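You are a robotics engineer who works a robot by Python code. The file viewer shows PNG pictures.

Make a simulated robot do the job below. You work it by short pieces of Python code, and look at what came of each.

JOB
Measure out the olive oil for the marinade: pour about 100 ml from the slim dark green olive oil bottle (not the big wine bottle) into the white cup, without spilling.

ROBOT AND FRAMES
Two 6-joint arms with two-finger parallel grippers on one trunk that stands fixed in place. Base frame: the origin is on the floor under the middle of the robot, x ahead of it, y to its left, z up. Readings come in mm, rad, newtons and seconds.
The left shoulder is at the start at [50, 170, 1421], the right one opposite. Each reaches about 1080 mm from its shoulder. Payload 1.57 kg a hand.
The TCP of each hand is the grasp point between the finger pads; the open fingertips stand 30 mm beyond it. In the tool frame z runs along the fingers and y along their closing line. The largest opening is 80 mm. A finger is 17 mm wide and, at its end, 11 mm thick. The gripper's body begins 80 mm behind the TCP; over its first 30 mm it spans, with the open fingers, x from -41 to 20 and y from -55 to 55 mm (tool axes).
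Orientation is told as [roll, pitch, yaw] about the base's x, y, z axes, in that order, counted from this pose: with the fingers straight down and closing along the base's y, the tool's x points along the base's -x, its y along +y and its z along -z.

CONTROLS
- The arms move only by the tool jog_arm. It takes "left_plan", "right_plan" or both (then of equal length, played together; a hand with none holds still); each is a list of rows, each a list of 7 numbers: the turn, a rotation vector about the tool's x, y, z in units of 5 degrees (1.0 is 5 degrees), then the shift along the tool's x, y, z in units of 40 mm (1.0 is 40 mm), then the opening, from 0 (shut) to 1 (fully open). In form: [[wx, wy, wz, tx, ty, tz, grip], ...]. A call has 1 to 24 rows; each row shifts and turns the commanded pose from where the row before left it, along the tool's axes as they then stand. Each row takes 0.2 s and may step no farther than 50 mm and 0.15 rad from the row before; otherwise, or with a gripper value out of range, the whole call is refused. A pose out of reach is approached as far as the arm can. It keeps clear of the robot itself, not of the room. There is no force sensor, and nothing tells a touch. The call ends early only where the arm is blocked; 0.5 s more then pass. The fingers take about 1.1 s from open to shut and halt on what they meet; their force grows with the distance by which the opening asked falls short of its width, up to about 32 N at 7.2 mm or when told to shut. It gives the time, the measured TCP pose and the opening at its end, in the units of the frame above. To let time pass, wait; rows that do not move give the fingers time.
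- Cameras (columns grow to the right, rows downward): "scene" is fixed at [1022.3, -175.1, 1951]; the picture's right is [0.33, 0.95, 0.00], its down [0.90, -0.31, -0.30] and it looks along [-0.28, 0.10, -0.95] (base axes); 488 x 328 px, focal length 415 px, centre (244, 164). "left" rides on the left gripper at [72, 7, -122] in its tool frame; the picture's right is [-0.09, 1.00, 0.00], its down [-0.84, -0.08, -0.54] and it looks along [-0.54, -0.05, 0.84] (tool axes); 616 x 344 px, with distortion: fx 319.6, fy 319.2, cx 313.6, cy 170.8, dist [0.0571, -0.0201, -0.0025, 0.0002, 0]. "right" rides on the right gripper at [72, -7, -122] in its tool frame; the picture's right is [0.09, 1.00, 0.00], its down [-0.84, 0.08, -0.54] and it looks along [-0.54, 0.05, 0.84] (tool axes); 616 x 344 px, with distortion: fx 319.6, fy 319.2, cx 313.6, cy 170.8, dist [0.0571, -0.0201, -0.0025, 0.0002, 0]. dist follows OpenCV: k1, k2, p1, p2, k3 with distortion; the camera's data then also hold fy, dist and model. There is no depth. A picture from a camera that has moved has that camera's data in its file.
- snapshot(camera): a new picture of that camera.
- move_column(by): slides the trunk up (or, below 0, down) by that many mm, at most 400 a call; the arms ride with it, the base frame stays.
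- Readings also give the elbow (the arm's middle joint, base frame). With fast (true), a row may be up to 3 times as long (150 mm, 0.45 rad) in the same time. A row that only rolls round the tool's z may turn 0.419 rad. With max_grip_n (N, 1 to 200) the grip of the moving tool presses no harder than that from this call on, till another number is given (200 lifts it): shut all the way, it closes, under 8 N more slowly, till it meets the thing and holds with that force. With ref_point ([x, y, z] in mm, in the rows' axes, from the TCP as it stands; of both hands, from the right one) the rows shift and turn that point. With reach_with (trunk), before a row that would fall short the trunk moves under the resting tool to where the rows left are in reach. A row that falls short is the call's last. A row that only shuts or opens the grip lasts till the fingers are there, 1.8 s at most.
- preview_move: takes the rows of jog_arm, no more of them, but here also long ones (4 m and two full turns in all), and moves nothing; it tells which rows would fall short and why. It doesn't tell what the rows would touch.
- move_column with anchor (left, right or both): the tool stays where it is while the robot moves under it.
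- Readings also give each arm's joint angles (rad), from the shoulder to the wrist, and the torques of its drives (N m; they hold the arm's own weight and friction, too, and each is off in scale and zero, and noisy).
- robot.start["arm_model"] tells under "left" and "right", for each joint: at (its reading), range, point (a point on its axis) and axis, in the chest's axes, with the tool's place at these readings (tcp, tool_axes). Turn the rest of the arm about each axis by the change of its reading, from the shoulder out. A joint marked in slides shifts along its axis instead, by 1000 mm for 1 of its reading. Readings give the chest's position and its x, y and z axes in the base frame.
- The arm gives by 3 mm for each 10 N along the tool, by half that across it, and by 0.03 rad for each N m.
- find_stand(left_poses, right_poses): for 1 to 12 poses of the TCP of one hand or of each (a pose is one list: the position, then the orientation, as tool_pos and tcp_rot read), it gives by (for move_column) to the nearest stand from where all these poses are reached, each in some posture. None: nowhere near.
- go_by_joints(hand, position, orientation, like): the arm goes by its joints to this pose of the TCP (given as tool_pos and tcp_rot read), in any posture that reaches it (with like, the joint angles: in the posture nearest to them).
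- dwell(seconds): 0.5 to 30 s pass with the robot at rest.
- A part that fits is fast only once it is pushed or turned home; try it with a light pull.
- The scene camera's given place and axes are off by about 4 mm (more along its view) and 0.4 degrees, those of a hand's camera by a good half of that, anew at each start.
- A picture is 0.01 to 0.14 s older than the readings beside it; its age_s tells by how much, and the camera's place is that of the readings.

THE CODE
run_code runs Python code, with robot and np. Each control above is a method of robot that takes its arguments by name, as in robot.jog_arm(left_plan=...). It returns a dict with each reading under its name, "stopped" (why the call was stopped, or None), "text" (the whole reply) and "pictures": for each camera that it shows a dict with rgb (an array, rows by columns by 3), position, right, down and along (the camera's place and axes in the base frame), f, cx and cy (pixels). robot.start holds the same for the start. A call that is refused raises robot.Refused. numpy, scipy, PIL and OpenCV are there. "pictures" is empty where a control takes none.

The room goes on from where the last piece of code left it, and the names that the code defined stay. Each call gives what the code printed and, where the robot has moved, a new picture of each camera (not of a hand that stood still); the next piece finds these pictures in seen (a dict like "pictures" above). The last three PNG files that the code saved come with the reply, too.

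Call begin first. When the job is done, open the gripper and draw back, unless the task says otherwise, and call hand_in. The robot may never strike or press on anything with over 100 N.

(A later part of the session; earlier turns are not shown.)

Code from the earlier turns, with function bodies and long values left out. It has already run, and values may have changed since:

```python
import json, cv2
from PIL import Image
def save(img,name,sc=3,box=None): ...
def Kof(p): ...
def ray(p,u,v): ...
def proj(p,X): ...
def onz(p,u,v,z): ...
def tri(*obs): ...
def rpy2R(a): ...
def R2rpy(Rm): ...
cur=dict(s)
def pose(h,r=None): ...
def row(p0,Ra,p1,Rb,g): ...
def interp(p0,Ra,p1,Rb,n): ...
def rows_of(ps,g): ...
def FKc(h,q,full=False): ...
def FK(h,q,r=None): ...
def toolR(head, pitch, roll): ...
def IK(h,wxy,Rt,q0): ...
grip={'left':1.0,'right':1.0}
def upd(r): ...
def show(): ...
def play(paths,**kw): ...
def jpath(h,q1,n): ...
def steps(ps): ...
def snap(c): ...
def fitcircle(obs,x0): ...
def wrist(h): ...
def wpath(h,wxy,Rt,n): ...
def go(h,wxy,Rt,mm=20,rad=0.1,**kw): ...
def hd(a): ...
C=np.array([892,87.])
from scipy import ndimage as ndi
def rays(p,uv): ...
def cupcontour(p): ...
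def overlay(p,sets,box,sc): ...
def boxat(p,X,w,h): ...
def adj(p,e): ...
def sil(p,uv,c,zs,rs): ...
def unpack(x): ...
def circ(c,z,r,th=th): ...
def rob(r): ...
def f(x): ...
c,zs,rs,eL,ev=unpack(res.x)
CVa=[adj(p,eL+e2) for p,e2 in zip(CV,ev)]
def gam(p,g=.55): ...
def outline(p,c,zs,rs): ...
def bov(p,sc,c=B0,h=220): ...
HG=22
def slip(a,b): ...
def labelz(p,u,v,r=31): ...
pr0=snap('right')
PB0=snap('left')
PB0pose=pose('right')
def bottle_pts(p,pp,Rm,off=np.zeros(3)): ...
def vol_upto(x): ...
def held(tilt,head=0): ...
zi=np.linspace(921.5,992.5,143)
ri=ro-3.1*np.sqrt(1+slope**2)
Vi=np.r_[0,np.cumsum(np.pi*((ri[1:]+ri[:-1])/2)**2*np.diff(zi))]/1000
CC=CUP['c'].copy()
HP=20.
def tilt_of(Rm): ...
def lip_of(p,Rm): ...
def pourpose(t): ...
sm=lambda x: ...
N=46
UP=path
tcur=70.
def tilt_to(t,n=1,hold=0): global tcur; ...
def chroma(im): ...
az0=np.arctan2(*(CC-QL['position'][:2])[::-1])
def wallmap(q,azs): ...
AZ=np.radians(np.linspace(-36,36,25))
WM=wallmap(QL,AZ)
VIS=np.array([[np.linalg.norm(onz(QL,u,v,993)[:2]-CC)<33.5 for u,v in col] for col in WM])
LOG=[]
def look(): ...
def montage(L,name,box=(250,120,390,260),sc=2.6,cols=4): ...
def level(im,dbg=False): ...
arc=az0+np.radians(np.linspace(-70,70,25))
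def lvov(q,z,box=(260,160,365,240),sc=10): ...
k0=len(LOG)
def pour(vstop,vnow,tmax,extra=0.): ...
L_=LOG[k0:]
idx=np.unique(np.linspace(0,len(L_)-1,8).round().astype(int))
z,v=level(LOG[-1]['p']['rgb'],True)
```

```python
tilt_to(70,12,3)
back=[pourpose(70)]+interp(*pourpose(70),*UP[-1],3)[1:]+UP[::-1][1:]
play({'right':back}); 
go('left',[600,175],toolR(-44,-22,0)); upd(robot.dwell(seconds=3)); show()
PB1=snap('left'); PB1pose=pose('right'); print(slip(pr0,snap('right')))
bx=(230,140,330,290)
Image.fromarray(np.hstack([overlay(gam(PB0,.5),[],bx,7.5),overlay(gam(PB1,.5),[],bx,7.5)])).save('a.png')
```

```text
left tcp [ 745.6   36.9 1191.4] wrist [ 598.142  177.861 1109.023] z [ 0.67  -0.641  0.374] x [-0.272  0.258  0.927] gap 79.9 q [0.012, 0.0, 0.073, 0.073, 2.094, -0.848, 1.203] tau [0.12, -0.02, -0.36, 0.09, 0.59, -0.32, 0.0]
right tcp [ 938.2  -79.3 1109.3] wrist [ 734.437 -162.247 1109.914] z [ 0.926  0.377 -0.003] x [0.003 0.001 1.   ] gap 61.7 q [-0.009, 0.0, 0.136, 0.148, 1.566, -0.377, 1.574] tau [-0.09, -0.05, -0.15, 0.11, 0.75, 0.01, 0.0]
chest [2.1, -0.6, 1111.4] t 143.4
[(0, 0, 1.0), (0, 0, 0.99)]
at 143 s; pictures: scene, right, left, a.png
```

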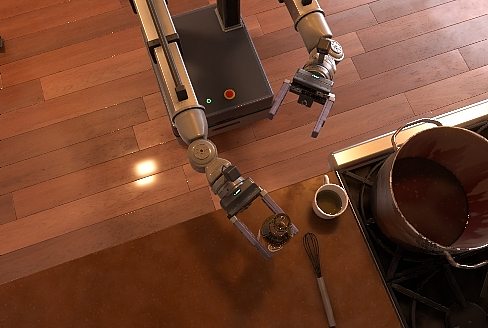

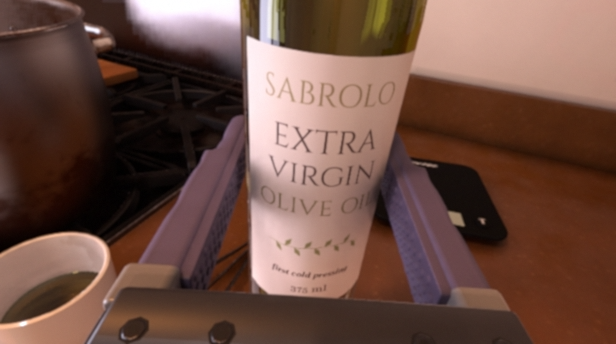

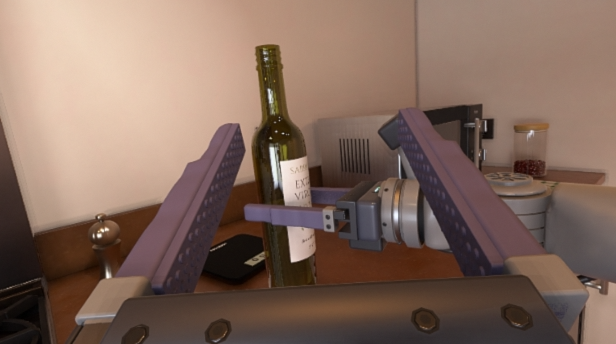

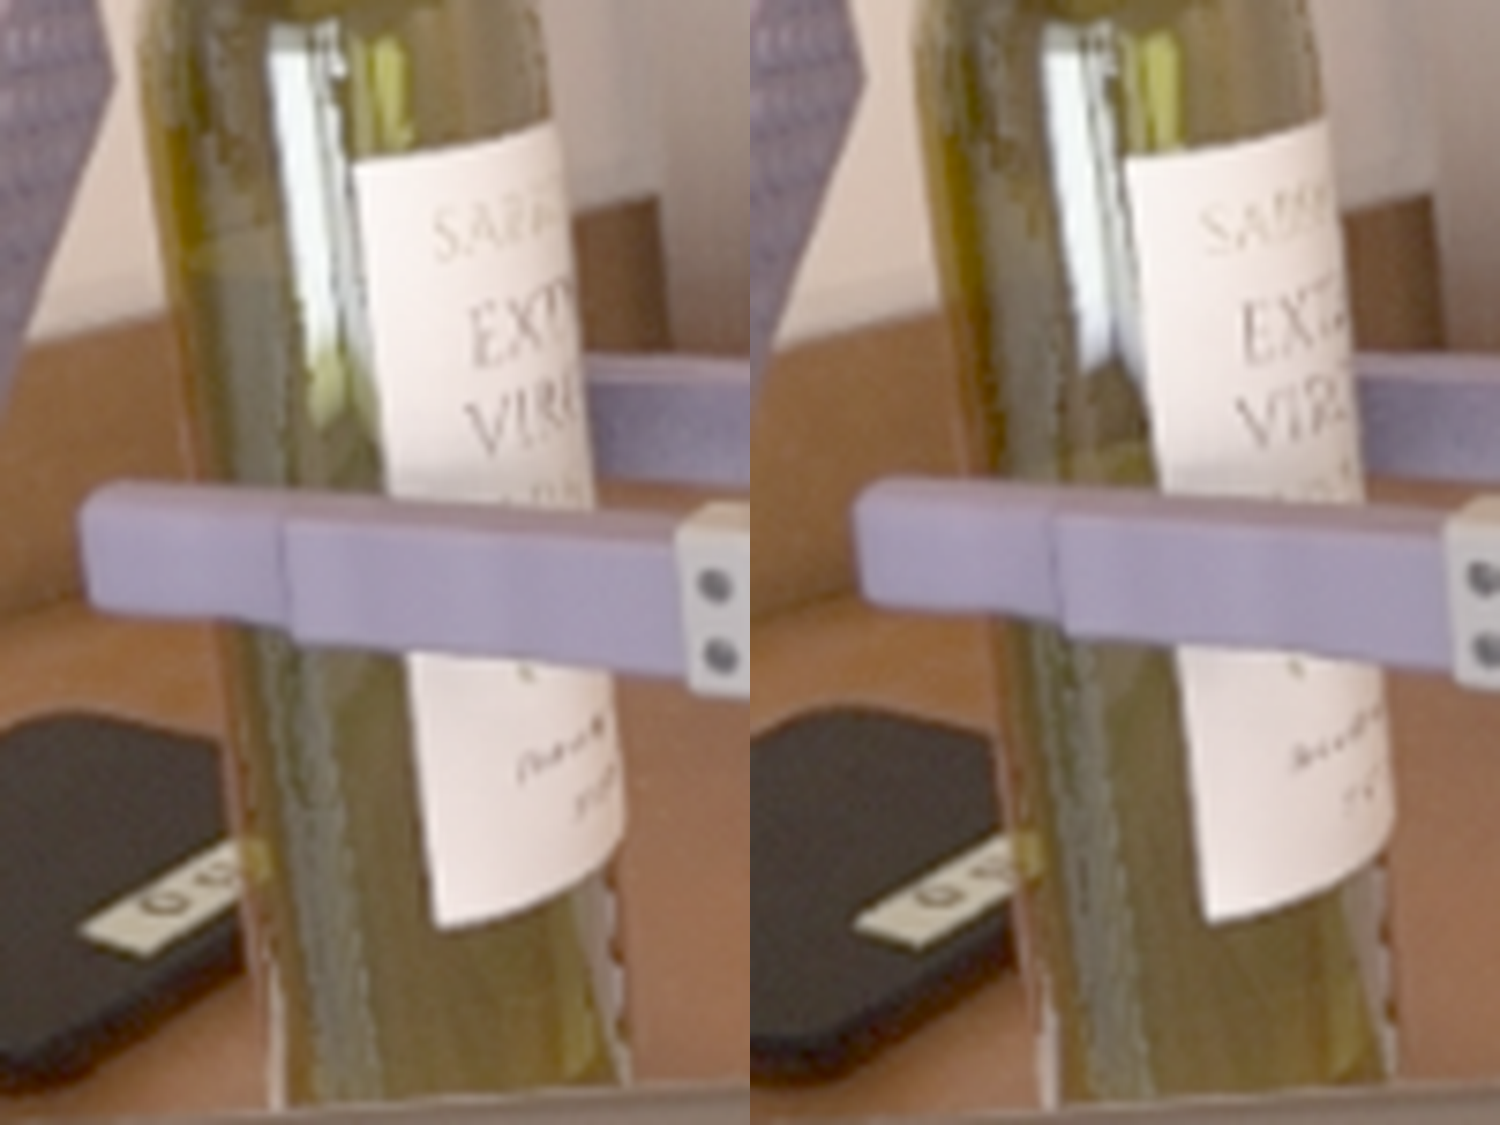

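```python
go('right',np.array([979.5,-147.5])-220*hd(21.7),toolR(21.7,0,0),mm=8); show()
upd(robot.move_column(by=float(1027-cur['right_tool_pos'][2]))); print(cur['right_tool_pos'],cur['right_tcp_rot'],cur['chest position'],cur['right_joint torques'])
for i in range(8):
    upd(robot.move_column(by=-3 if i==0 else -1.5)); tq=cur['right_joint torques']; print(cur['right_tool_pos'],cur['chest position'],tq)
    if tq[4]<0.45 or cur['right_tool_pos'][2]<1018: break
print(slip(pr0,snap('right')))
```

```text
left tcp [ 745.7   36.7 1191.3] wrist [ 598.242  177.661 1108.923] z [ 0.67  -0.641  0.374] x [-0.272  0.258  0.927] gap 79.9 q [0.012, 0.0, 0.073, 0.073, 2.094, -0.848, 1.203] tau [-0.05, -0.03, 0.0, 0.06, 0.62, -0.32, -0.01]
right tcp [ 981.1 -149.5 1110.2] wrist [ 776.518 -230.406 1110.802] z [ 0.93   0.368 -0.003] x [0.003 0.    1.   ] gap 61.7 q [0.082, 0.0, 0.157, 0.169, 1.569, -0.461, 1.573] tau [-0.01, -0.05, -0.53, -0.46, 0.94, 0.07, -0.04]
chest [2.2, -0.8, 1111.4] t 145.8
[980.5, -148.3, 1027.5] [-0.154, 1.568, -2.919] [2.0, -0.2, 1027.7] [-0.08, -0.07, -0.16, -0.11, 0.86, 0.0, 0.02]
[982.1, -148.8, 1025.0] [0.7, -1.5, 1025.1] [0.38, -0.05, 0.11, 0.16, 0.85, 0.04, 0.03]
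[981.0, -148.2, 1023.1] [1.2, -0.1, 1024.9] [-0.49, -0.05, 0.05, -0.43, 0.95, 0.04, -0.03]
[981.2, -147.9, 1022.6] [1.2, -0.1, 1025.1] [-0.31, -0.05, 0.11, -0.39, 0.83, 0.02, 0.04]
[980.8, -149.6, 1020.3] [1.2, -0.7, 1020.8] [0.05, -0.06, -0.12, -0.09, 0.74, 0.0, 0.03]
[980.5, -149.9, 1020.2] [-0.5, 0.2, 1020.3] [-0.83, -0.05, -0.93, -0.86, -0.11, -0.18, -0.06]
[(0, 0, 1.0), (0, 0, 0.99)]
at 150 s; pictures: scene, right, left
```

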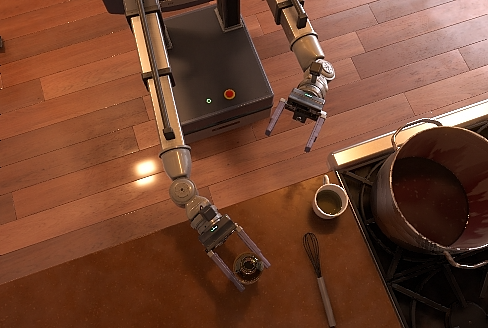

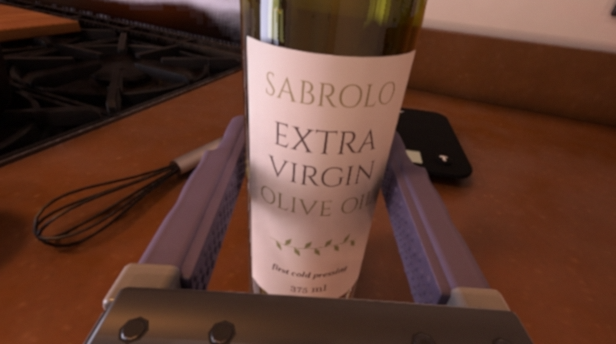

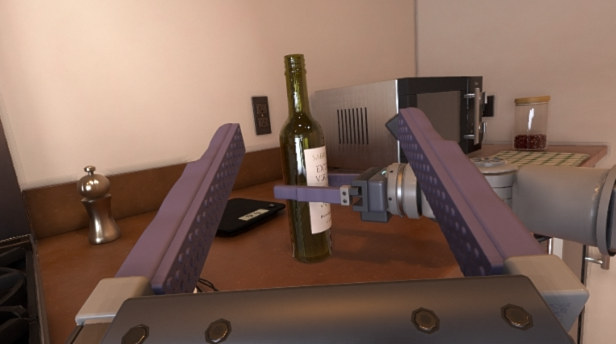

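```python
upd(robot.jog_arm(right_plan=[[0,0,0,0,0,0,1]])); grip['right']=1; upd(robot.dwell(seconds=0.8)); print(cur['right_finger_gap'])
BN=pose('right')[0].copy()
if cur['right_finger_gap']>78:
    upd(robot.jog_arm(right_plan=[[0,0,0,0,0,-.3,1]]*10))
    go('right',[520,-340],toolR(22,0,0))
    go('left',[640,107],toolR(-44,-22,0)); upd(robot.dwell(seconds=1)); show()
    PB2=snap('left')
    Image.fromarray(np.hstack([overlay(gam(PB0,.5),[],bx,7.5),overlay(gam(PB2,.5),[],bx,7.5)])).save('a.png')
```

```text
79.5
left tcp [ 787.6  -34.5 1101.6] wrist [ 641.45   108.405 1020.246] z [ 0.664 -0.65   0.37 ] x [-0.267  0.256  0.929] gap 79.9 q [-0.105, 0.0, 0.098, 0.098, 2.145, -0.754, 1.127] tau [0.0, -0.02, 0.02, 0.08, 0.52, -0.38, 0.01]
right tcp [ 724.3 -258.9 1020.3] wrist [ 520.454 -341.644 1020.072] z [0.927 0.376 0.001] x [-0.002  0.002  1.   ] gap 79.5 q [0.351, 0.0, 0.045, 0.056, 1.573, -0.737, 1.566] tau [-0.05, -0.06, -0.33, 0.07, 0.63, -0.02, 0.0]
chest [-0.4, 0.0, 1020.1] t 160.5
at 161 s; pictures: scene, right, left, a.png
```

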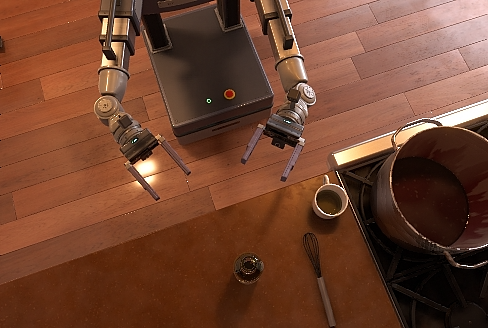

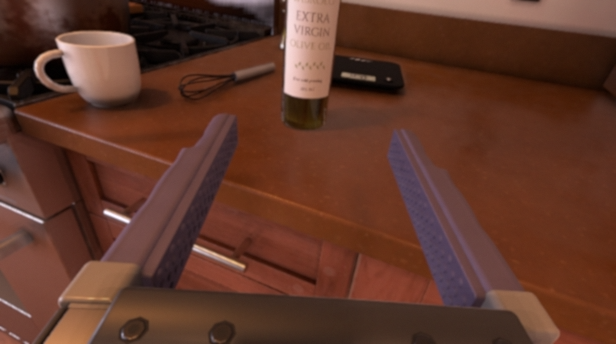

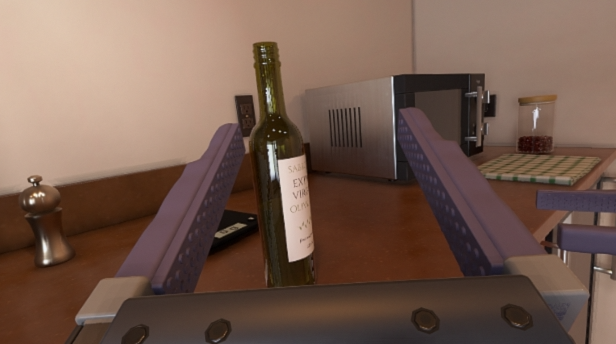

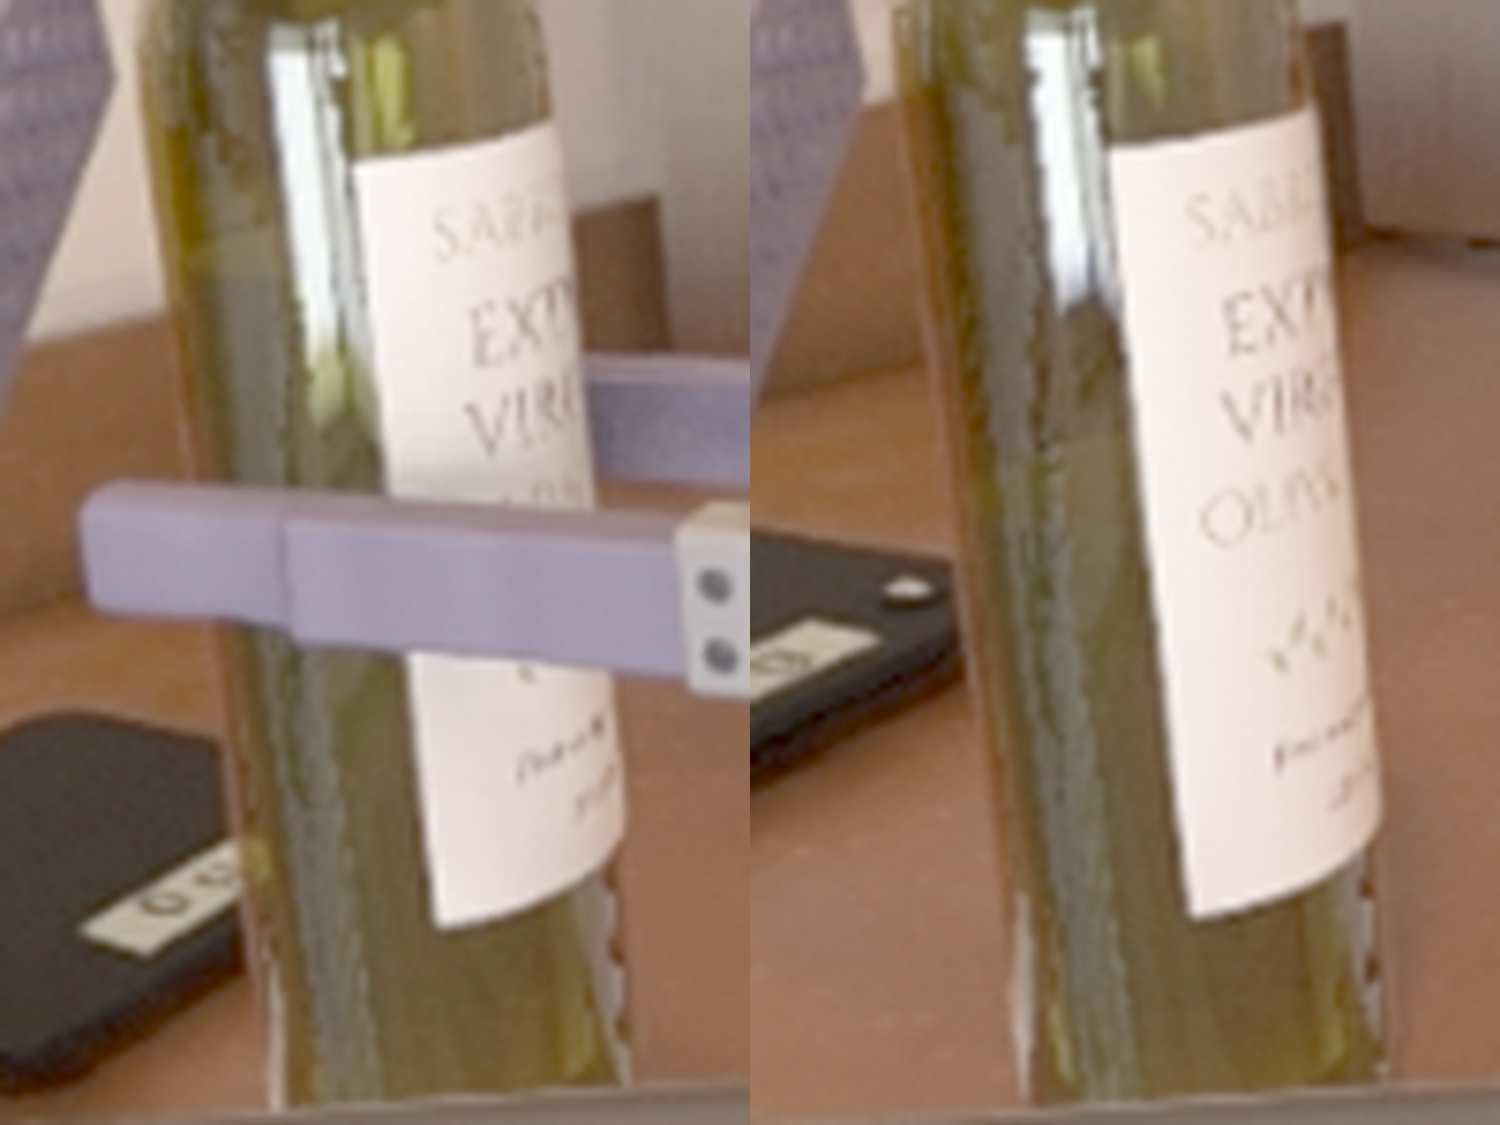

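```python
def unwrap(p,c,z0,r=27.5,side=-1):
    q=adj(p,eL); d=c[:2]-q['position'][:2]; d/=np.linalg.norm(d); n=np.array([-d[1],d[0]])
    xs=np.linspace(-30,30,121); hs=np.linspace(60,-30,181)
    X,H=np.meshgrid(xs,hs); dep=side*np.sqrt(np.clip(r*r-X*X,0,None))
    P=np.stack([c[0]-X*n[0]+dep*d[0],c[1]-X*n[1]+dep*d[1],z0+H],-1).reshape(-1,3)
    uv=proj(q,P).reshape(*X.shape,2).astype(np.float32)
    im=cv2.remap(p['rgb'],uv[...,0],uv[...,1],cv2.INTER_CUBIC); im=np.clip(im.astype(float)*2.8,0,255).astype(np.uint8)
    im=cv2.resize(im,None,fx=3,fy=4,interpolation=cv2.INTER_CUBIC)
    for h in range(60,-31,-10):
        y=int((60-h)*8+2); cv2.line(im,(0,y),(18,y),(255,0,0),1); cv2.putText(im,str(h),(20,y+4),0,.4,(255,255,0),1)
    return im
avg=dict(PB2); avg['rgb']=np.mean([snap('left')['rgb'] for _ in range(4)],0).astype(np.uint8)
Image.fromarray(np.hstack([unwrap(PB0,PB0pose[0],PB0pose[0][2]),unwrap(avg,BN,BN[2]),unwrap(PB0,PB0pose[0],PB0pose[0][2],side=1),unwrap(avg,BN,BN[2],side=1)])).save('a.png')
go('left',[560,180],toolR(-25,0,0))
upd(robot.move_column(by=200))
go('left',[620,160],toolR(-15,25,0)); FV=[snap('left')]
go('left',[668,147],toolR(-15,35,0)); FV.append(snap('left'))
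go('left',C-175*hd(-22),toolR(-22,43,0)); FV.append(snap('left'))
ims=[overlay(adj(p,eL),[(proj(adj(p,eL),circ(CC,992.5,38.5)),(0,255,0)),(proj(adj(p,eL),circ(CC,953.8,34)),(255,0,0))],boxat(p,[894,88,975],130,130),4) for p in FV]
Image.fromarray(np.hstack(ims)).save('b.png')
```

```text
at 170 s; pictures: scene, right, left, a.png, b.png
```

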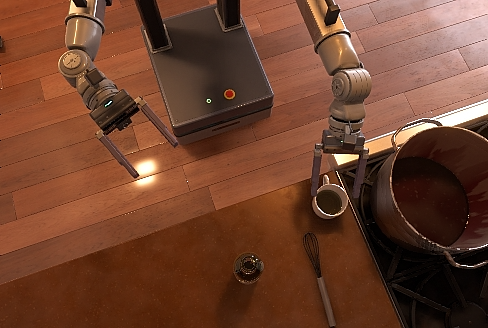

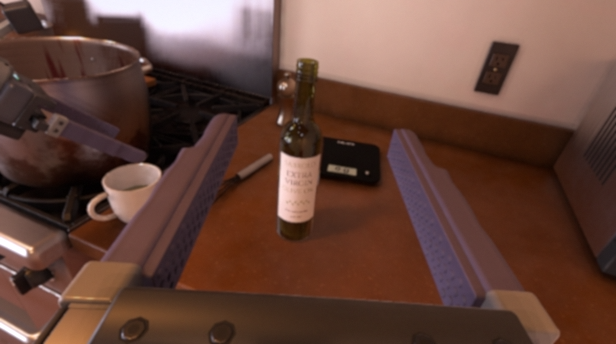

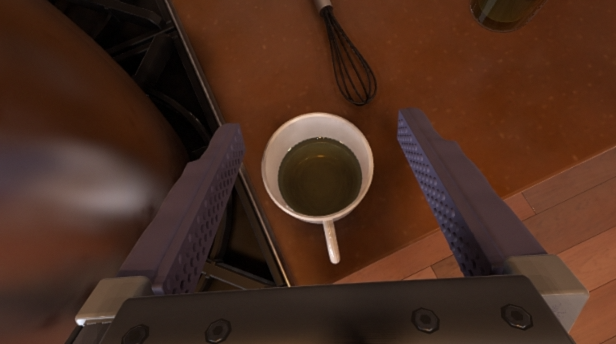

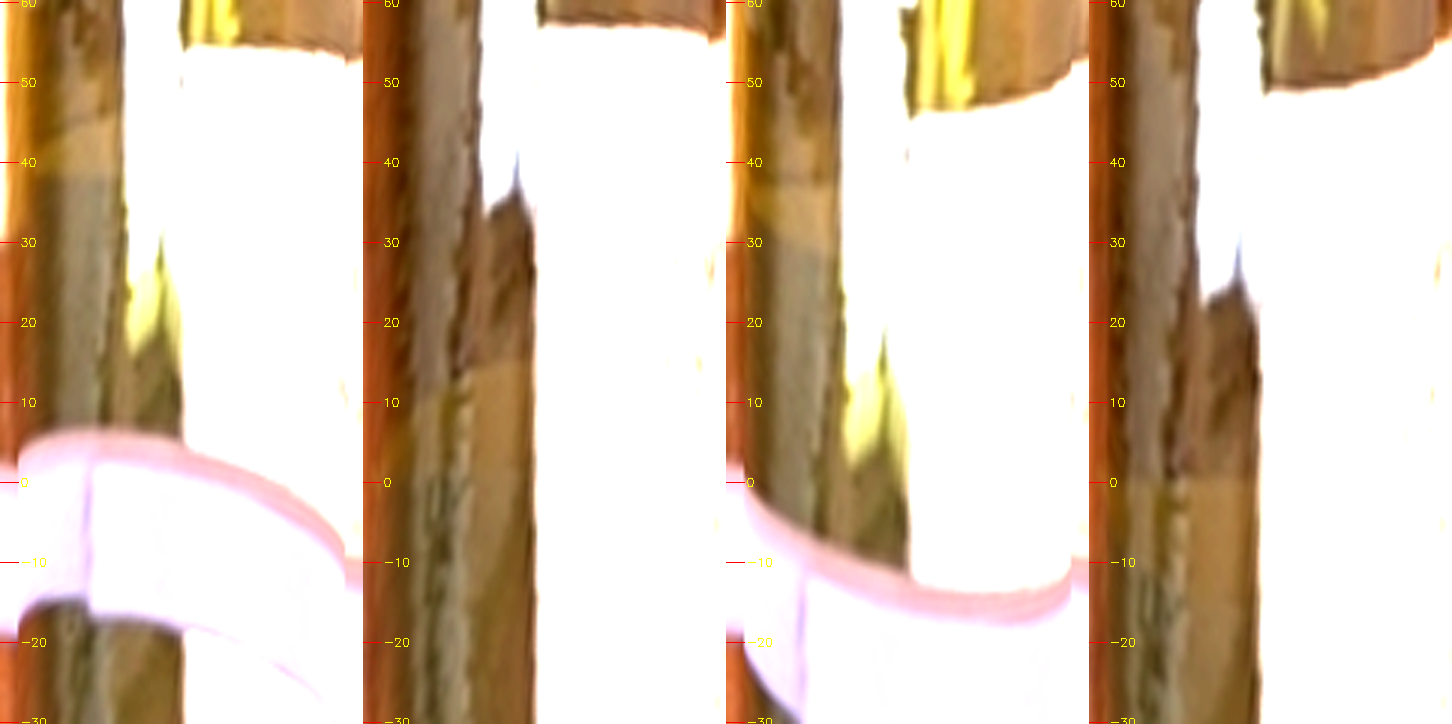

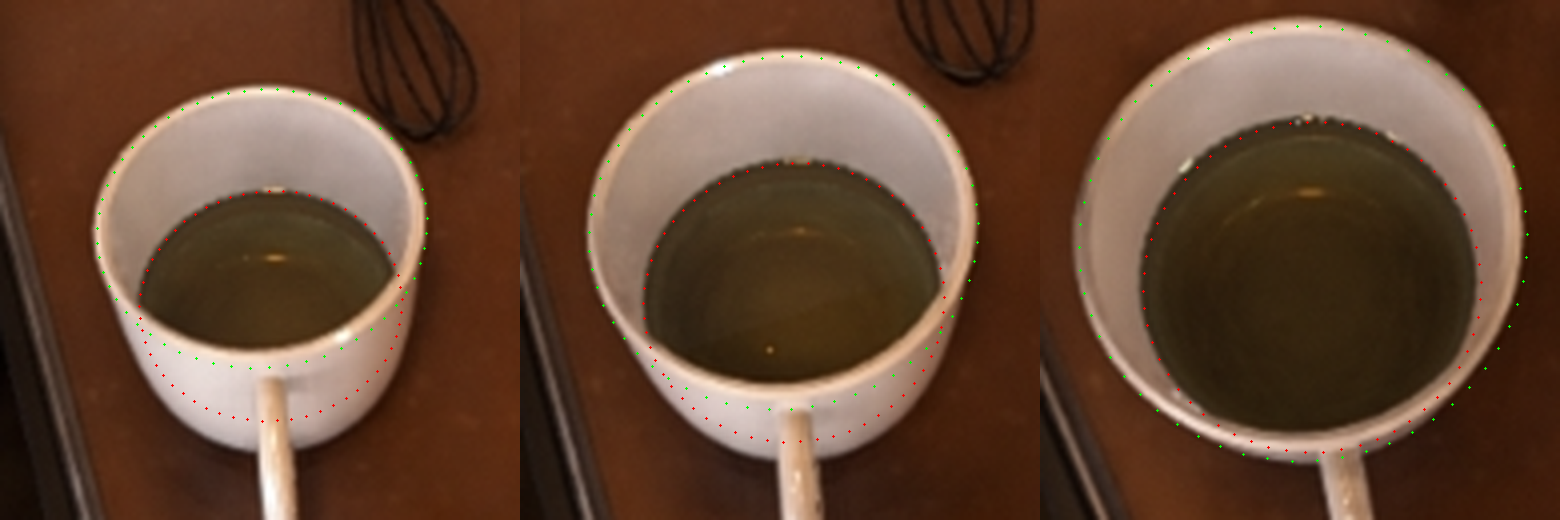

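```python
go('left',[560,180],toolR(-25,0,0))
upd(robot.move_column(by=-200))
go('left',[640,107],toolR(-40,-10,0))
go('left',[705,30],toolR(-33,-6,0)); show()
PB3=dict(snap('left')); PB3['rgb']=np.mean([snap('left')['rgb'] for _ in range(4)],0).astype(np.uint8)
def flat(p,c,zlo,zhi,sc=8,g=.5):
    q=adj(p,eL); d=c[:2]-q['position'][:2]; d/=np.linalg.norm(d); n=np.array([-d[1],d[0]])
    X,H=np.meshgrid(np.arange(-40,40,1/sc),np.arange(zhi,zlo,-1/sc))
    uv=proj(q,np.stack([c[0]-X*n[0],c[1]-X*n[1],H],-1).reshape(-1,3)).reshape(*X.shape,2).astype(np.float32)
    im=cv2.remap(gam(p,g)['rgb'],uv[...,0],uv[...,1],cv2.INTER_CUBIC)
    for x in range(-40,40,5):
        cv2.line(im,((x+40)*sc,0),((x+40)*sc,12),(255,0,0),1)
        if x%10==0: cv2.putText(im,str(x),((x+40)*sc-8,26),0,.4,(255,255,0),1)
    return im
Image.fromarray(np.hstack([flat(PB3,BN,895,1020),flat(PB3,BN,985,1110)])).save('a.png')
def enh(p):
    q=dict(p); g=p['rgb'].astype(np.float32); g=cv2.GaussianBlur(g,(0,0),.6); q['rgb']=np.clip(128+4*(g-cv2.GaussianBlur(g,(0,0),5)),0,255).astype(np.uint8); return q
Image.fromarray(np.hstack([overlay(enh(p),[(proj(p,circ(CC,922,24.5)[::2]),(255,0,0)),(proj(p,circ(CC,927,24.5)[::2]),(0,0,255))],boxat(p,[894,88,925],76,90),7) for p in CVa[:3]])).save('b.png')
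```

```text
left tcp [ 889.3  -89.8 1041.9] wrist [ 705.489   28.876 1018.891] z [ 0.836 -0.539  0.105] x [-0.087  0.058  0.995] gap 79.9 q [-0.211, 0.0, 0.134, 0.134, 1.862, -0.375, 1.3] tau [0.01, -0.02, -0.01, 0.05, 0.26, -0.19, 0.03]
right tcp [ 725.2 -259.3 1019.4] wrist [ 521.355 -342.044 1018.578] z [0.927 0.376 0.004] x [-0.005  0.001  1.   ] gap 79.5 q [0.351, 0.0, 0.045, 0.056, 1.576, -0.737, 1.562] tau [-0.02, -0.05, -0.08, -0.01, 0.62, -0.03, 0.0]
chest [-0.0, 0.6, 1018.9] t 180.0
at 180 s; pictures: scene, right, left, a.png, b.png
```

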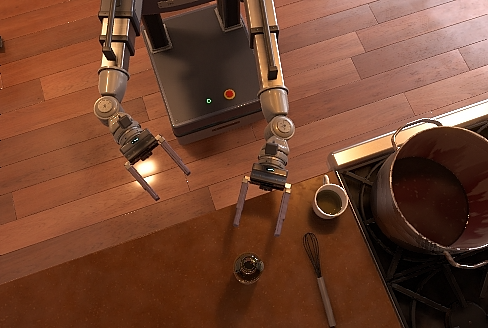

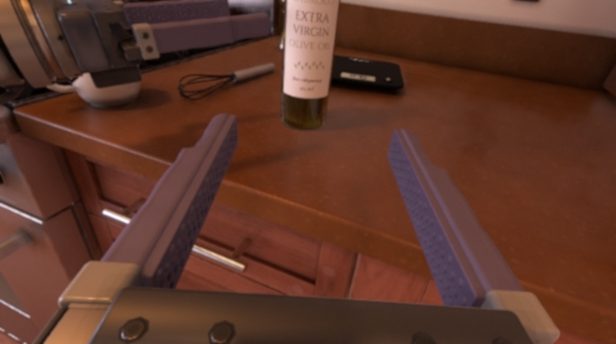

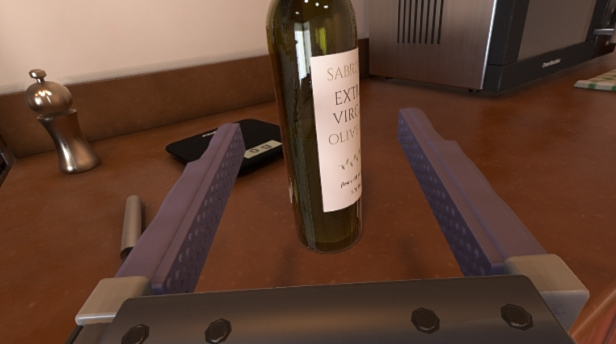

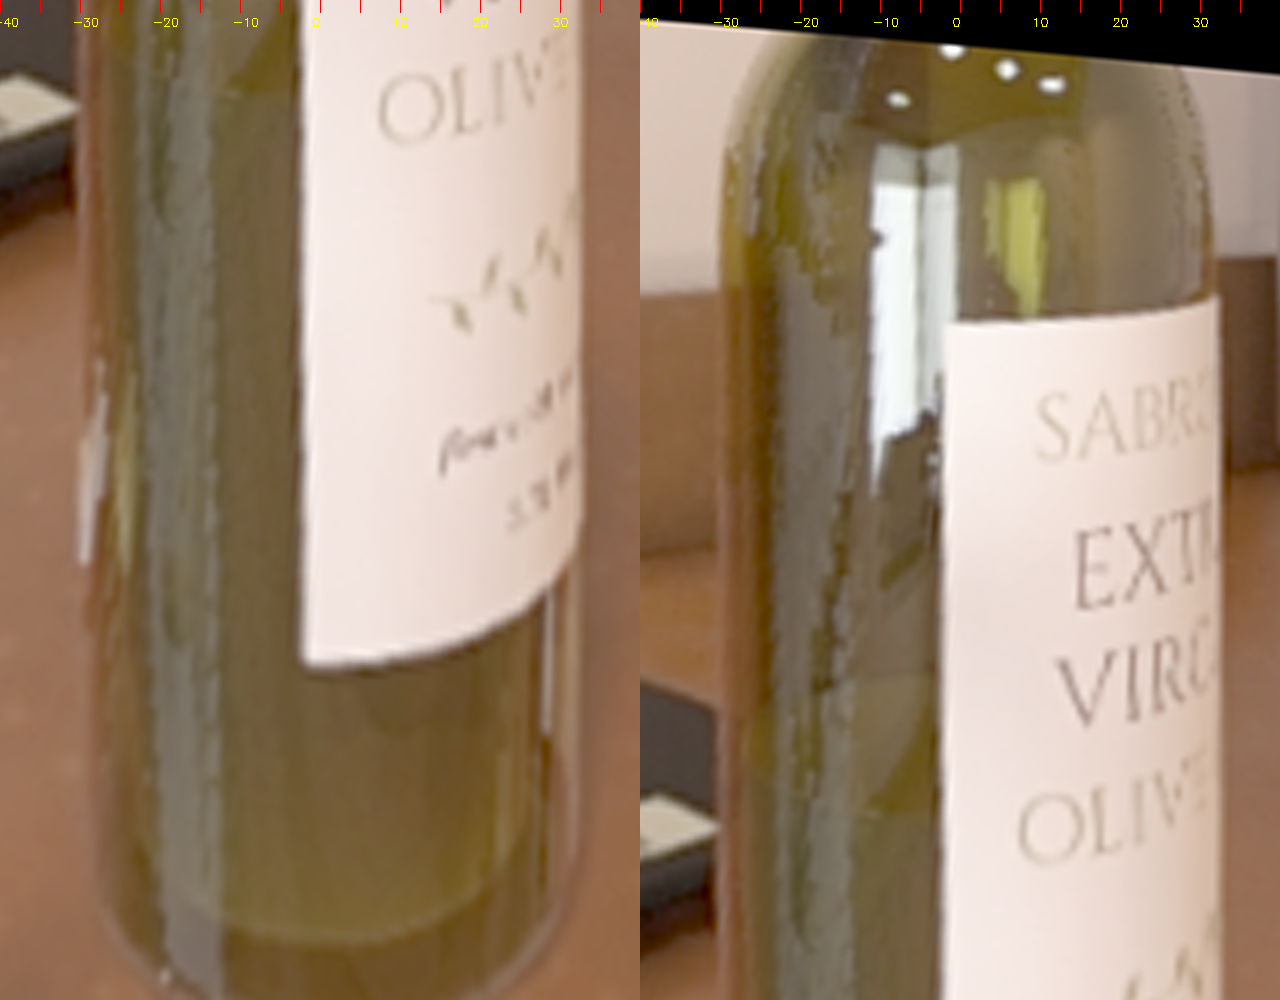

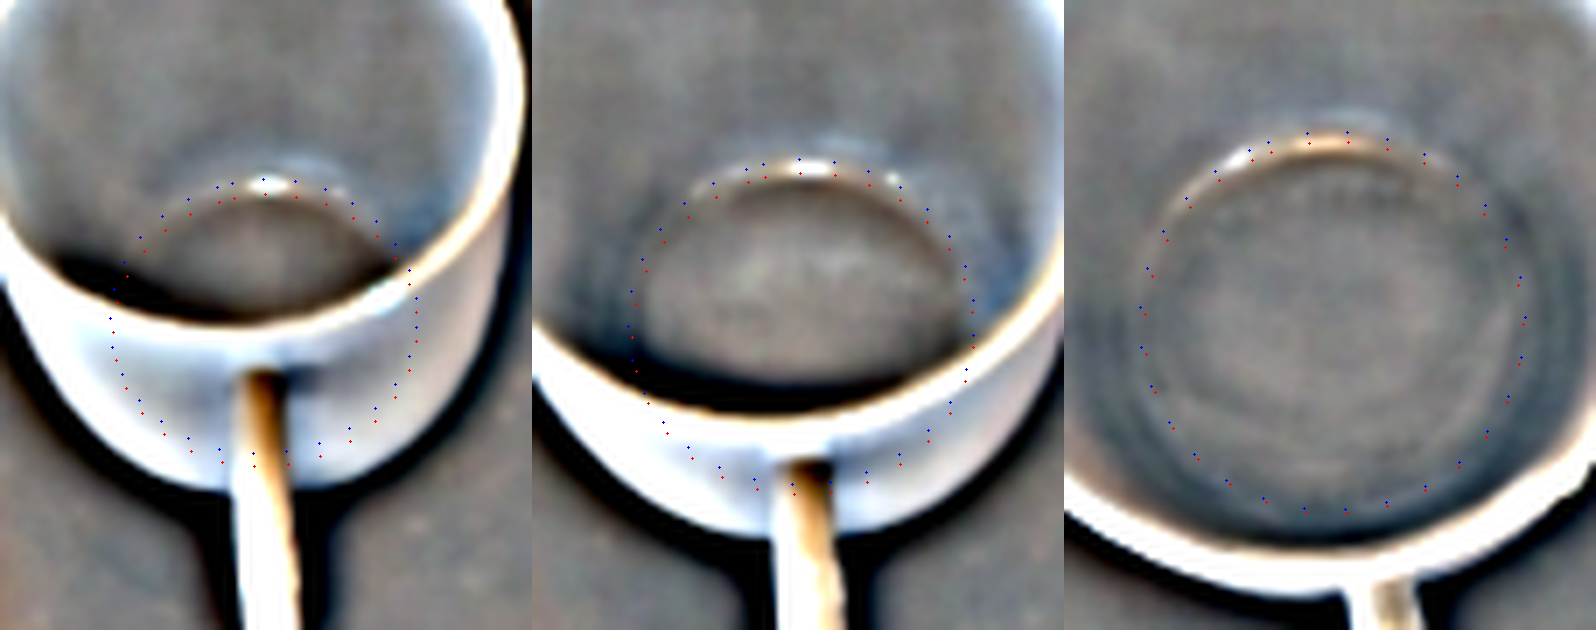

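```python
go('left',[640,107],toolR(-40,-10,0))
go('left',[545,190],toolR(-22,0,0))
go('right',BN[:2]-(220+105)*hd(21.7),toolR(21.7,0,0))
go('right',BN[:2]-(220+40)*hd(21.7),toolR(21.7,0,0),mm=15)
go('right',BN[:2]-(220)*hd(21.7),toolR(21.7,0,0),mm=10); show(); print(BN, slip(pr0,snap('right')))
```

```text
left tcp [ 750.6  107.6 1017.5] wrist [ 546.824  190.511 1018.548] z [ 0.926 -0.377 -0.005] x [0.006 0.003 1.   ] gap 79.9 q [0.04, 0.0, 0.049, 0.049, 1.564, -0.428, 1.58] tau [0.21, -0.04, 0.05, 0.23, 0.4, -0.01, -0.02]
right tcp [ 981.7 -150.4 1018.1] wrist [ 777.103 -231.269 1018.602] z [ 0.93   0.368 -0.002] x [ 0.004 -0.003  1.   ] gap 79.5 q [0.082, 0.0, 0.159, 0.169, 1.567, -0.461, 1.578] tau [-0.17, -0.05, -0.58, -0.53, 0.47, 0.01, -0.05]
chest [0.2, 0.9, 1018.9] t 189.0
[ 982.1 -149.6 1017.9] [(0, -3, 0.89), (0, -1, 0.94)]
at 189 s; pictures: scene, right, left
```

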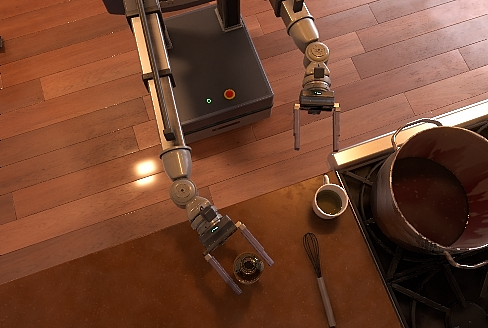

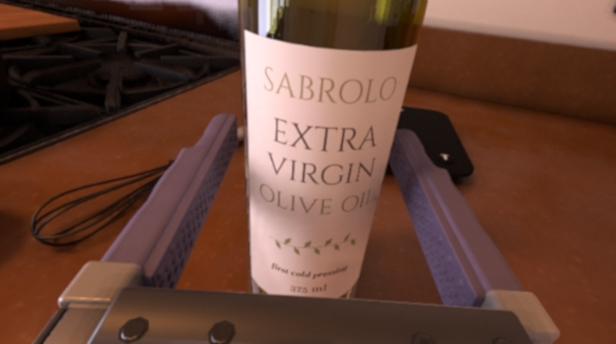

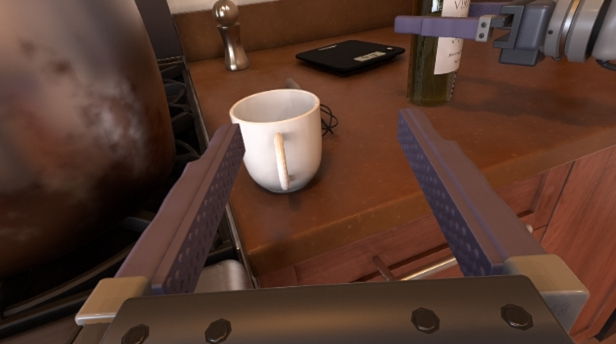

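```python
upd(robot.jog_arm(right_plan=[[0,0,0,0,0,0,0]])); grip['right']=0
upd(robot.dwell(seconds=2)); print(cur['right_finger_gap'])
GP2=pose('right'); prA=snap('right'); print(slip(pr0,prA),GP2[0])
upd(robot.move_column(by=6)); upd(robot.dwell(seconds=.6)); sl=slip(prA,snap('right')); print(sl,cur['right_finger_gap'],cur['right_joint torques'])
if abs(sl[0][1])<=1 and sl[0][2]>.8:
    upd(robot.move_column(by=float(1111-cur['chest position'][2])))
    go('right',np.array([940,-80])-220*hd(HG),toolR(HG,0,0),mm=10)
    go('left',[590,190],toolR(-21,3,0)); show(); print(slip(prA,snap('right')))
```

```text
61.6
[(0, -2, 0.9), (0, 0, 0.96)] [ 980.5 -148.7 1019.7]
[(0, 0, 1.0), (0, 0, 0.99)] 61.6 [-0.19, -0.06, -0.35, -0.11, 0.89, -0.01, 0.02]
left tcp [ 794.9  110.3 1098.5] wrist [ 589.646  188.633 1110.109] z [ 0.933 -0.356 -0.053] x [ 0.049 -0.019  0.999] gap 79.9 q [0.035, 0.0, 0.07, 0.07, 1.438, -0.403, 1.691] tau [0.47, -0.03, -0.44, -0.33, 0.27, 0.04, 0.04]
right tcp [ 938.7  -78.6 1109.5] wrist [ 734.361 -160.119 1109.481] z [0.929 0.371 0.   ] x [-0. -0.  1.] gap 61.6 q [-0.016, 0.0, 0.136, 0.147, 1.571, -0.363, 1.567] tau [-0.06, -0.05, 0.04, 0.08, 0.79, -0.05, -0.05]
chest [0.9, -0.6, 1110.3] t 198.7
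[(0, 0, 1.0), (0, 0, 0.99)]
at 199 s; pictures: scene, right, left
```

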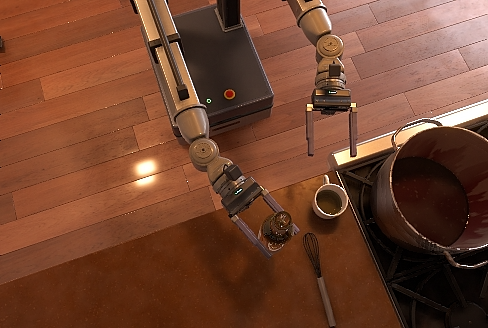

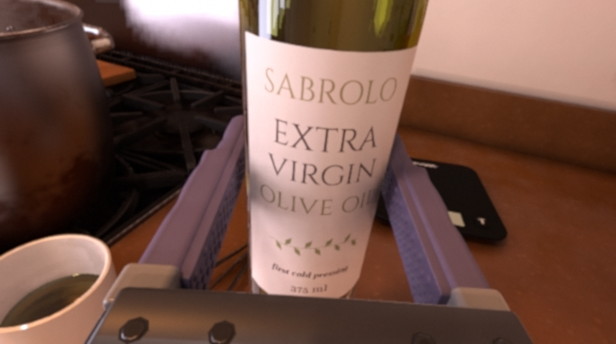

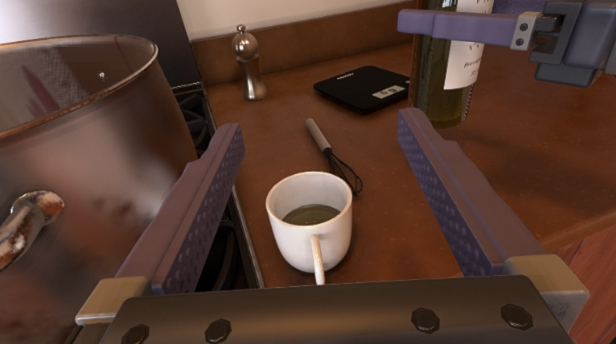

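```python
WZ=cur['chest position'][2]+0.0; PIT=22.8
p0,Ra=pose('right'); WZ=wrist('right')[2]; p1,Rb=pourpose(70); ro1=-np.degrees(np.arccos(np.cos(np.radians(70))/np.cos(np.radians(PIT))))
path=[]
for k in range(N+1):
    a=sm(k/N); Rm=toolR(HG+(HP-HG)*a,PIT*sm((a-.2)/.8),ro1*a)
    path.append((np.r_[p0[:2]+(p1[:2]-p0[:2])*a,WZ+220*Rm[2,2]],Rm))
path[0]=(p0,Ra); UP=path
play({'right':UP}); tcur=70.; tilt_to(80,10,3)
pp=pose('right'); print('tilt',tilt_of(pp[1]),'lip',lip_of(*pp), slip(prA,snap('right')))
QL=adj(snap('left'),eL); ch0=chroma(QL['rgb'])
az0=np.arctan2(*(CC-QL['position'][:2])[::-1]); WM=wallmap(QL,AZ)
VIS=np.array([[np.linalg.norm(onz(QL,u,v,993)[:2]-CC)<33.5 for u,v in col] for col in WM])
n,vbase=look()
Image.fromarray(overlay(gam(QL,.8),bottle_pts(QL,*pp)+[(proj(QL,circ(CC,992.5,38.5)),(0,0,255))],(230,60,450,280),5)).save('a.png')
```

```text
tilt 79.51487234910594 lip [ 898.296   79.205 1047.333] [(0, 0, 0.98), (0, 0, 0.89)]
t 211.9 cmd 80.0 tilt 79.51 n 0 z 954.2 v 102
at 212 s; pictures: scene, right, a.png
```

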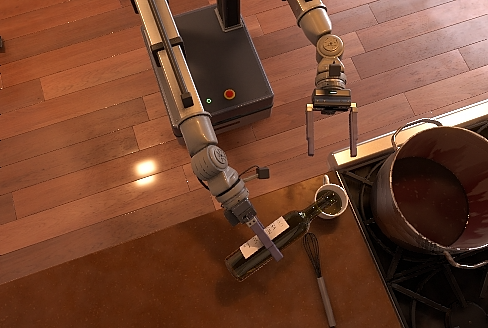

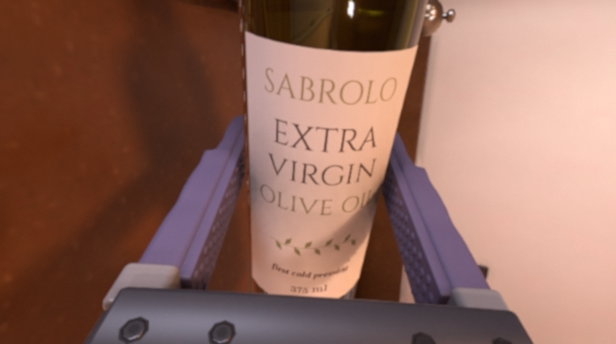

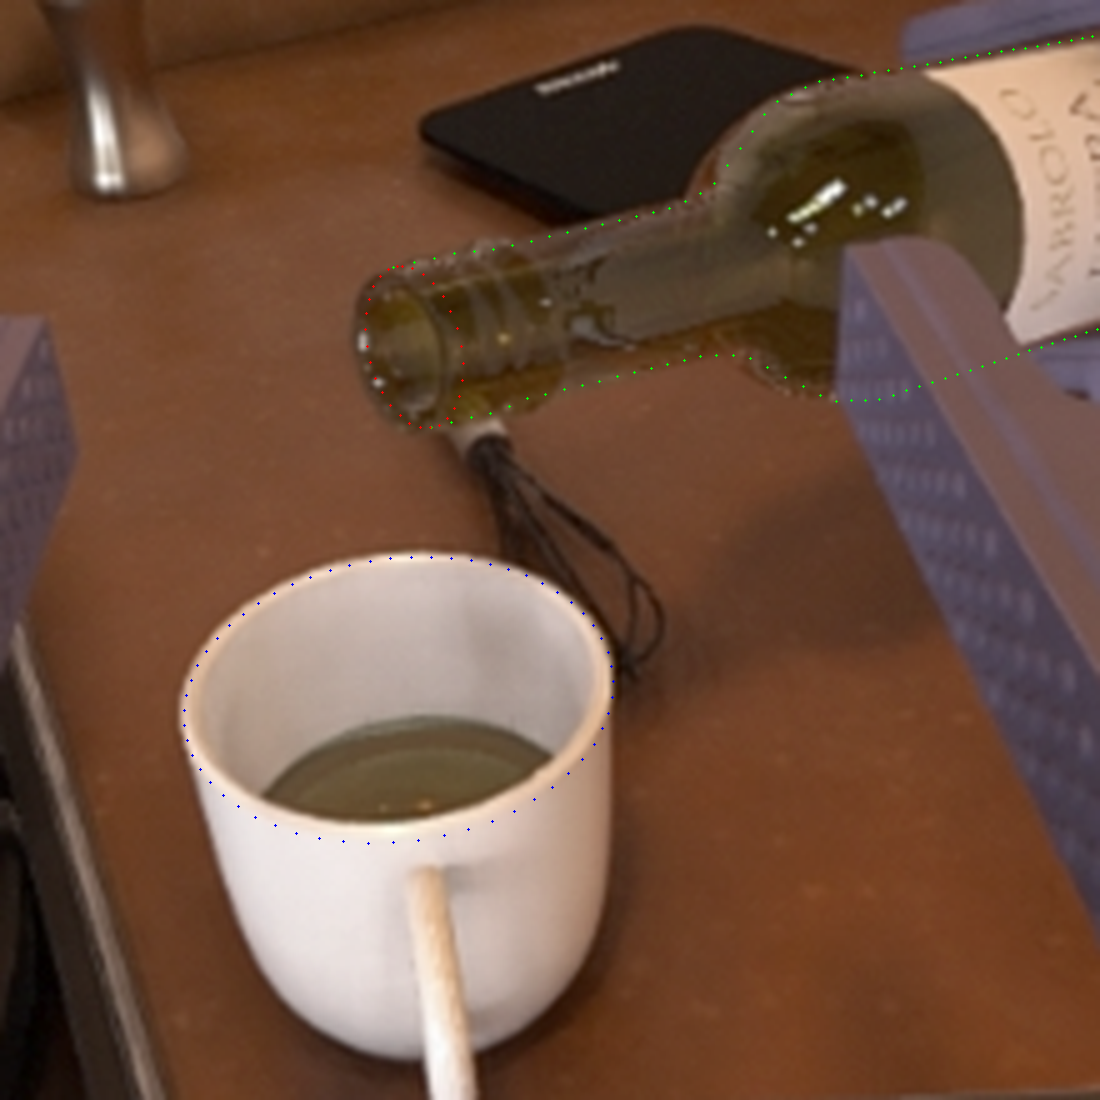

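```python
k0=len(LOG)
tilt_to(85,6)
pour(107,98,2.0)
L_=LOG[k0:]; idx=np.unique(np.linspace(0,len(L_)-1,8).round().astype(int)); montage([L_[i] for i in idx],'a.png')
z,v=level(LOG[-1]['p']['rgb'],True)
```

```text
t 215.0 cmd 88.2 tilt 87.94 n 0 z 954.2 v 102
t 216.2 cmd 90.6 tilt 90.57 n 0 z 954.2 v 102
t 216.6 cmd 90.5 tilt 90.46 n 850 z 955.2 v 105
t 216.9 cmd 90.5 tilt 90.46 n 849 z 955.8 v 107
t 217.8 cmd 85.0 tilt 85.07 n 818 z 956.8 v 111
t 220.8 cmd 85.0 tilt 85.07 n 0 z 955.8 v 107
[955.25 955.25 955.75 955.25 955.75 955.75 955.75 955.75 955.75 955.75 955.75 955.75 955.75 955.75 955.75 955.75 955.75 955.75 955.75 955.75 955.75
 955.75 955.75 955.75 955.75]
at 221 s; pictures: scene, right, a.png
```

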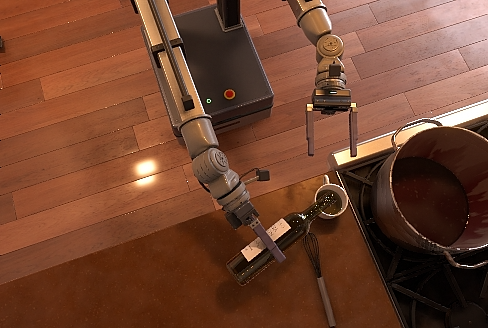

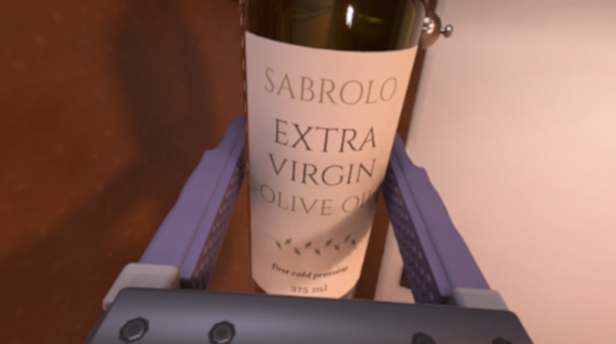

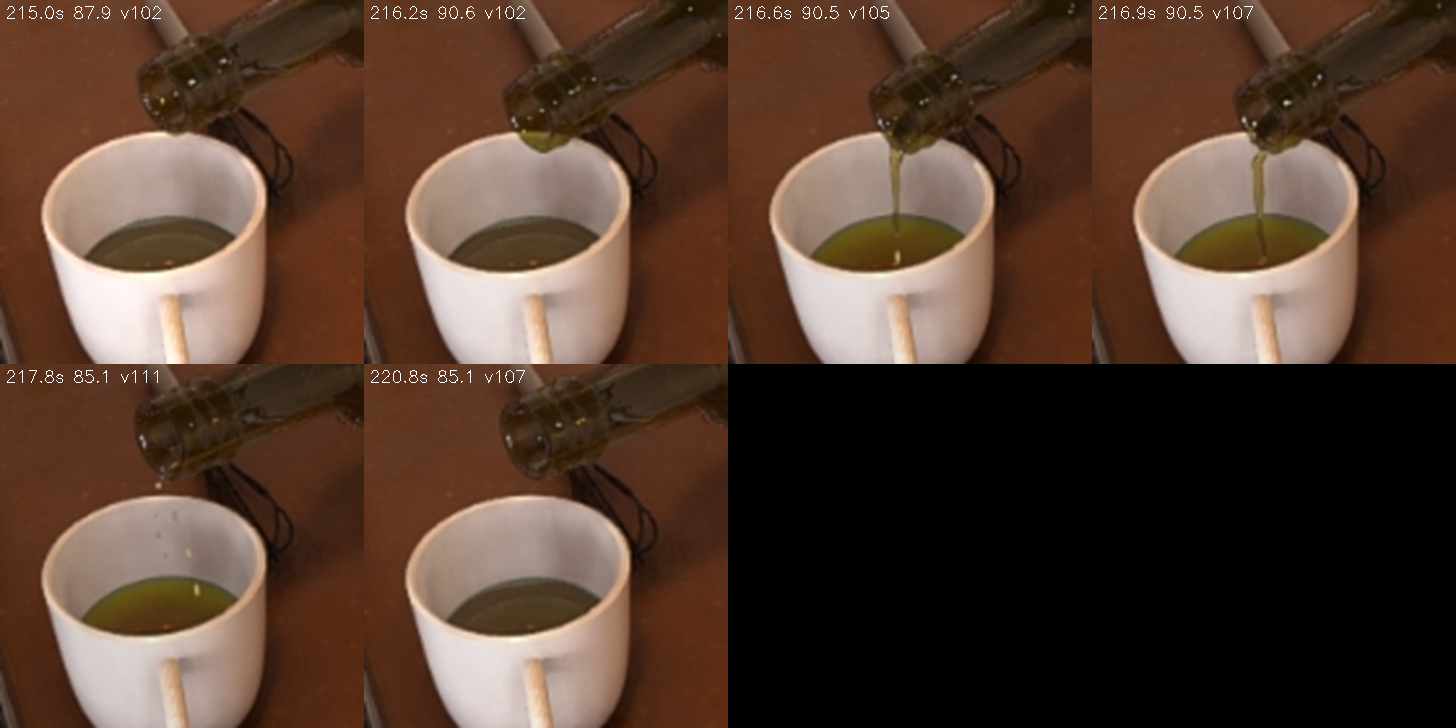

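```python
tilt_to(70,12,3)
play({'right':UP[::-1]})
go('left',[530,200],toolR(-22,0,0))
go('right',np.array([979,-147.5])-220*hd(21.7),toolR(21.7,0,0),mm=8); show(); print(slip(prA,snap('right')))
upd(robot.move_column(by=float(1027-cur['right_tool_pos'][2]))); print(cur['right_tool_pos'],cur['chest position'],cur['right_joint torques'])
for i in range(9):
    upd(robot.move_column(by=-3 if i==0 else -1.5)); tq=cur['right_joint torques']; print(cur['right_tool_pos'],cur['chest position'],tq)
    if tq[4]<0.5 or cur['right_tool_pos'][2]<1017: break
```

```text
left tcp [ 734.6  116.8 1111.2] wrist [ 530.591  199.134 1112.435] z [ 0.927 -0.374 -0.006] x [ 0.005 -0.003  1.   ] gap 79.9 q [0.061, 0.0, 0.04, 0.04, 1.557, -0.443, 1.581] tau [-0.08, -0.03, 0.22, 0.09, 0.4, 0.03, -0.01]
right tcp [ 977.7 -148.8 1112. ] wrist [ 773.036 -229.501 1112.201] z [ 0.93   0.367 -0.001] x [-0.     0.003  1.   ] gap 61.6 q [0.082, 0.0, 0.159, 0.166, 1.571, -0.459, 1.567] tau [0.2, -0.06, 0.14, -0.41, 0.87, -0.06, 0.02]
chest [1.5, -1.3, 1112.5] t 237.7
[(0, 0, 1.0), (0, 0, 0.99)]
[978.0, -148.8, 1027.2] [0.9, -1.4, 1027.6] [0.04, -0.06, 0.02, 0.05, 0.8, 0.02, 0.04]
[979.0, -147.9, 1021.9] [2.2, -0.2, 1024.3] [-0.39, -0.05, -0.22, -0.22, 0.92, 0.02, 0.0]
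[979.0, -147.8, 1021.6] [2.1, -0.2, 1024.6] [-0.37, -0.05, 0.1, 0.16, 0.81, 0.04, 0.04]
[979.5, -148.9, 1018.2] [1.9, -0.1, 1020.7] [0.26, -0.05, -0.24, -0.23, 0.97, -0.07, -0.04]
[979.3, -148.5, 1017.9] [1.9, -0.0, 1021.0] [0.22, -0.05, 0.05, 0.1, 0.8, -0.07, 0.05]
[977.8, -148.3, 1018.2] [-0.7, -0.7, 1019.2] [-0.69, -0.05, -1.08, -1.15, 0.03, -0.35, -0.01]
at 242 s; pictures: scene, right, left
```

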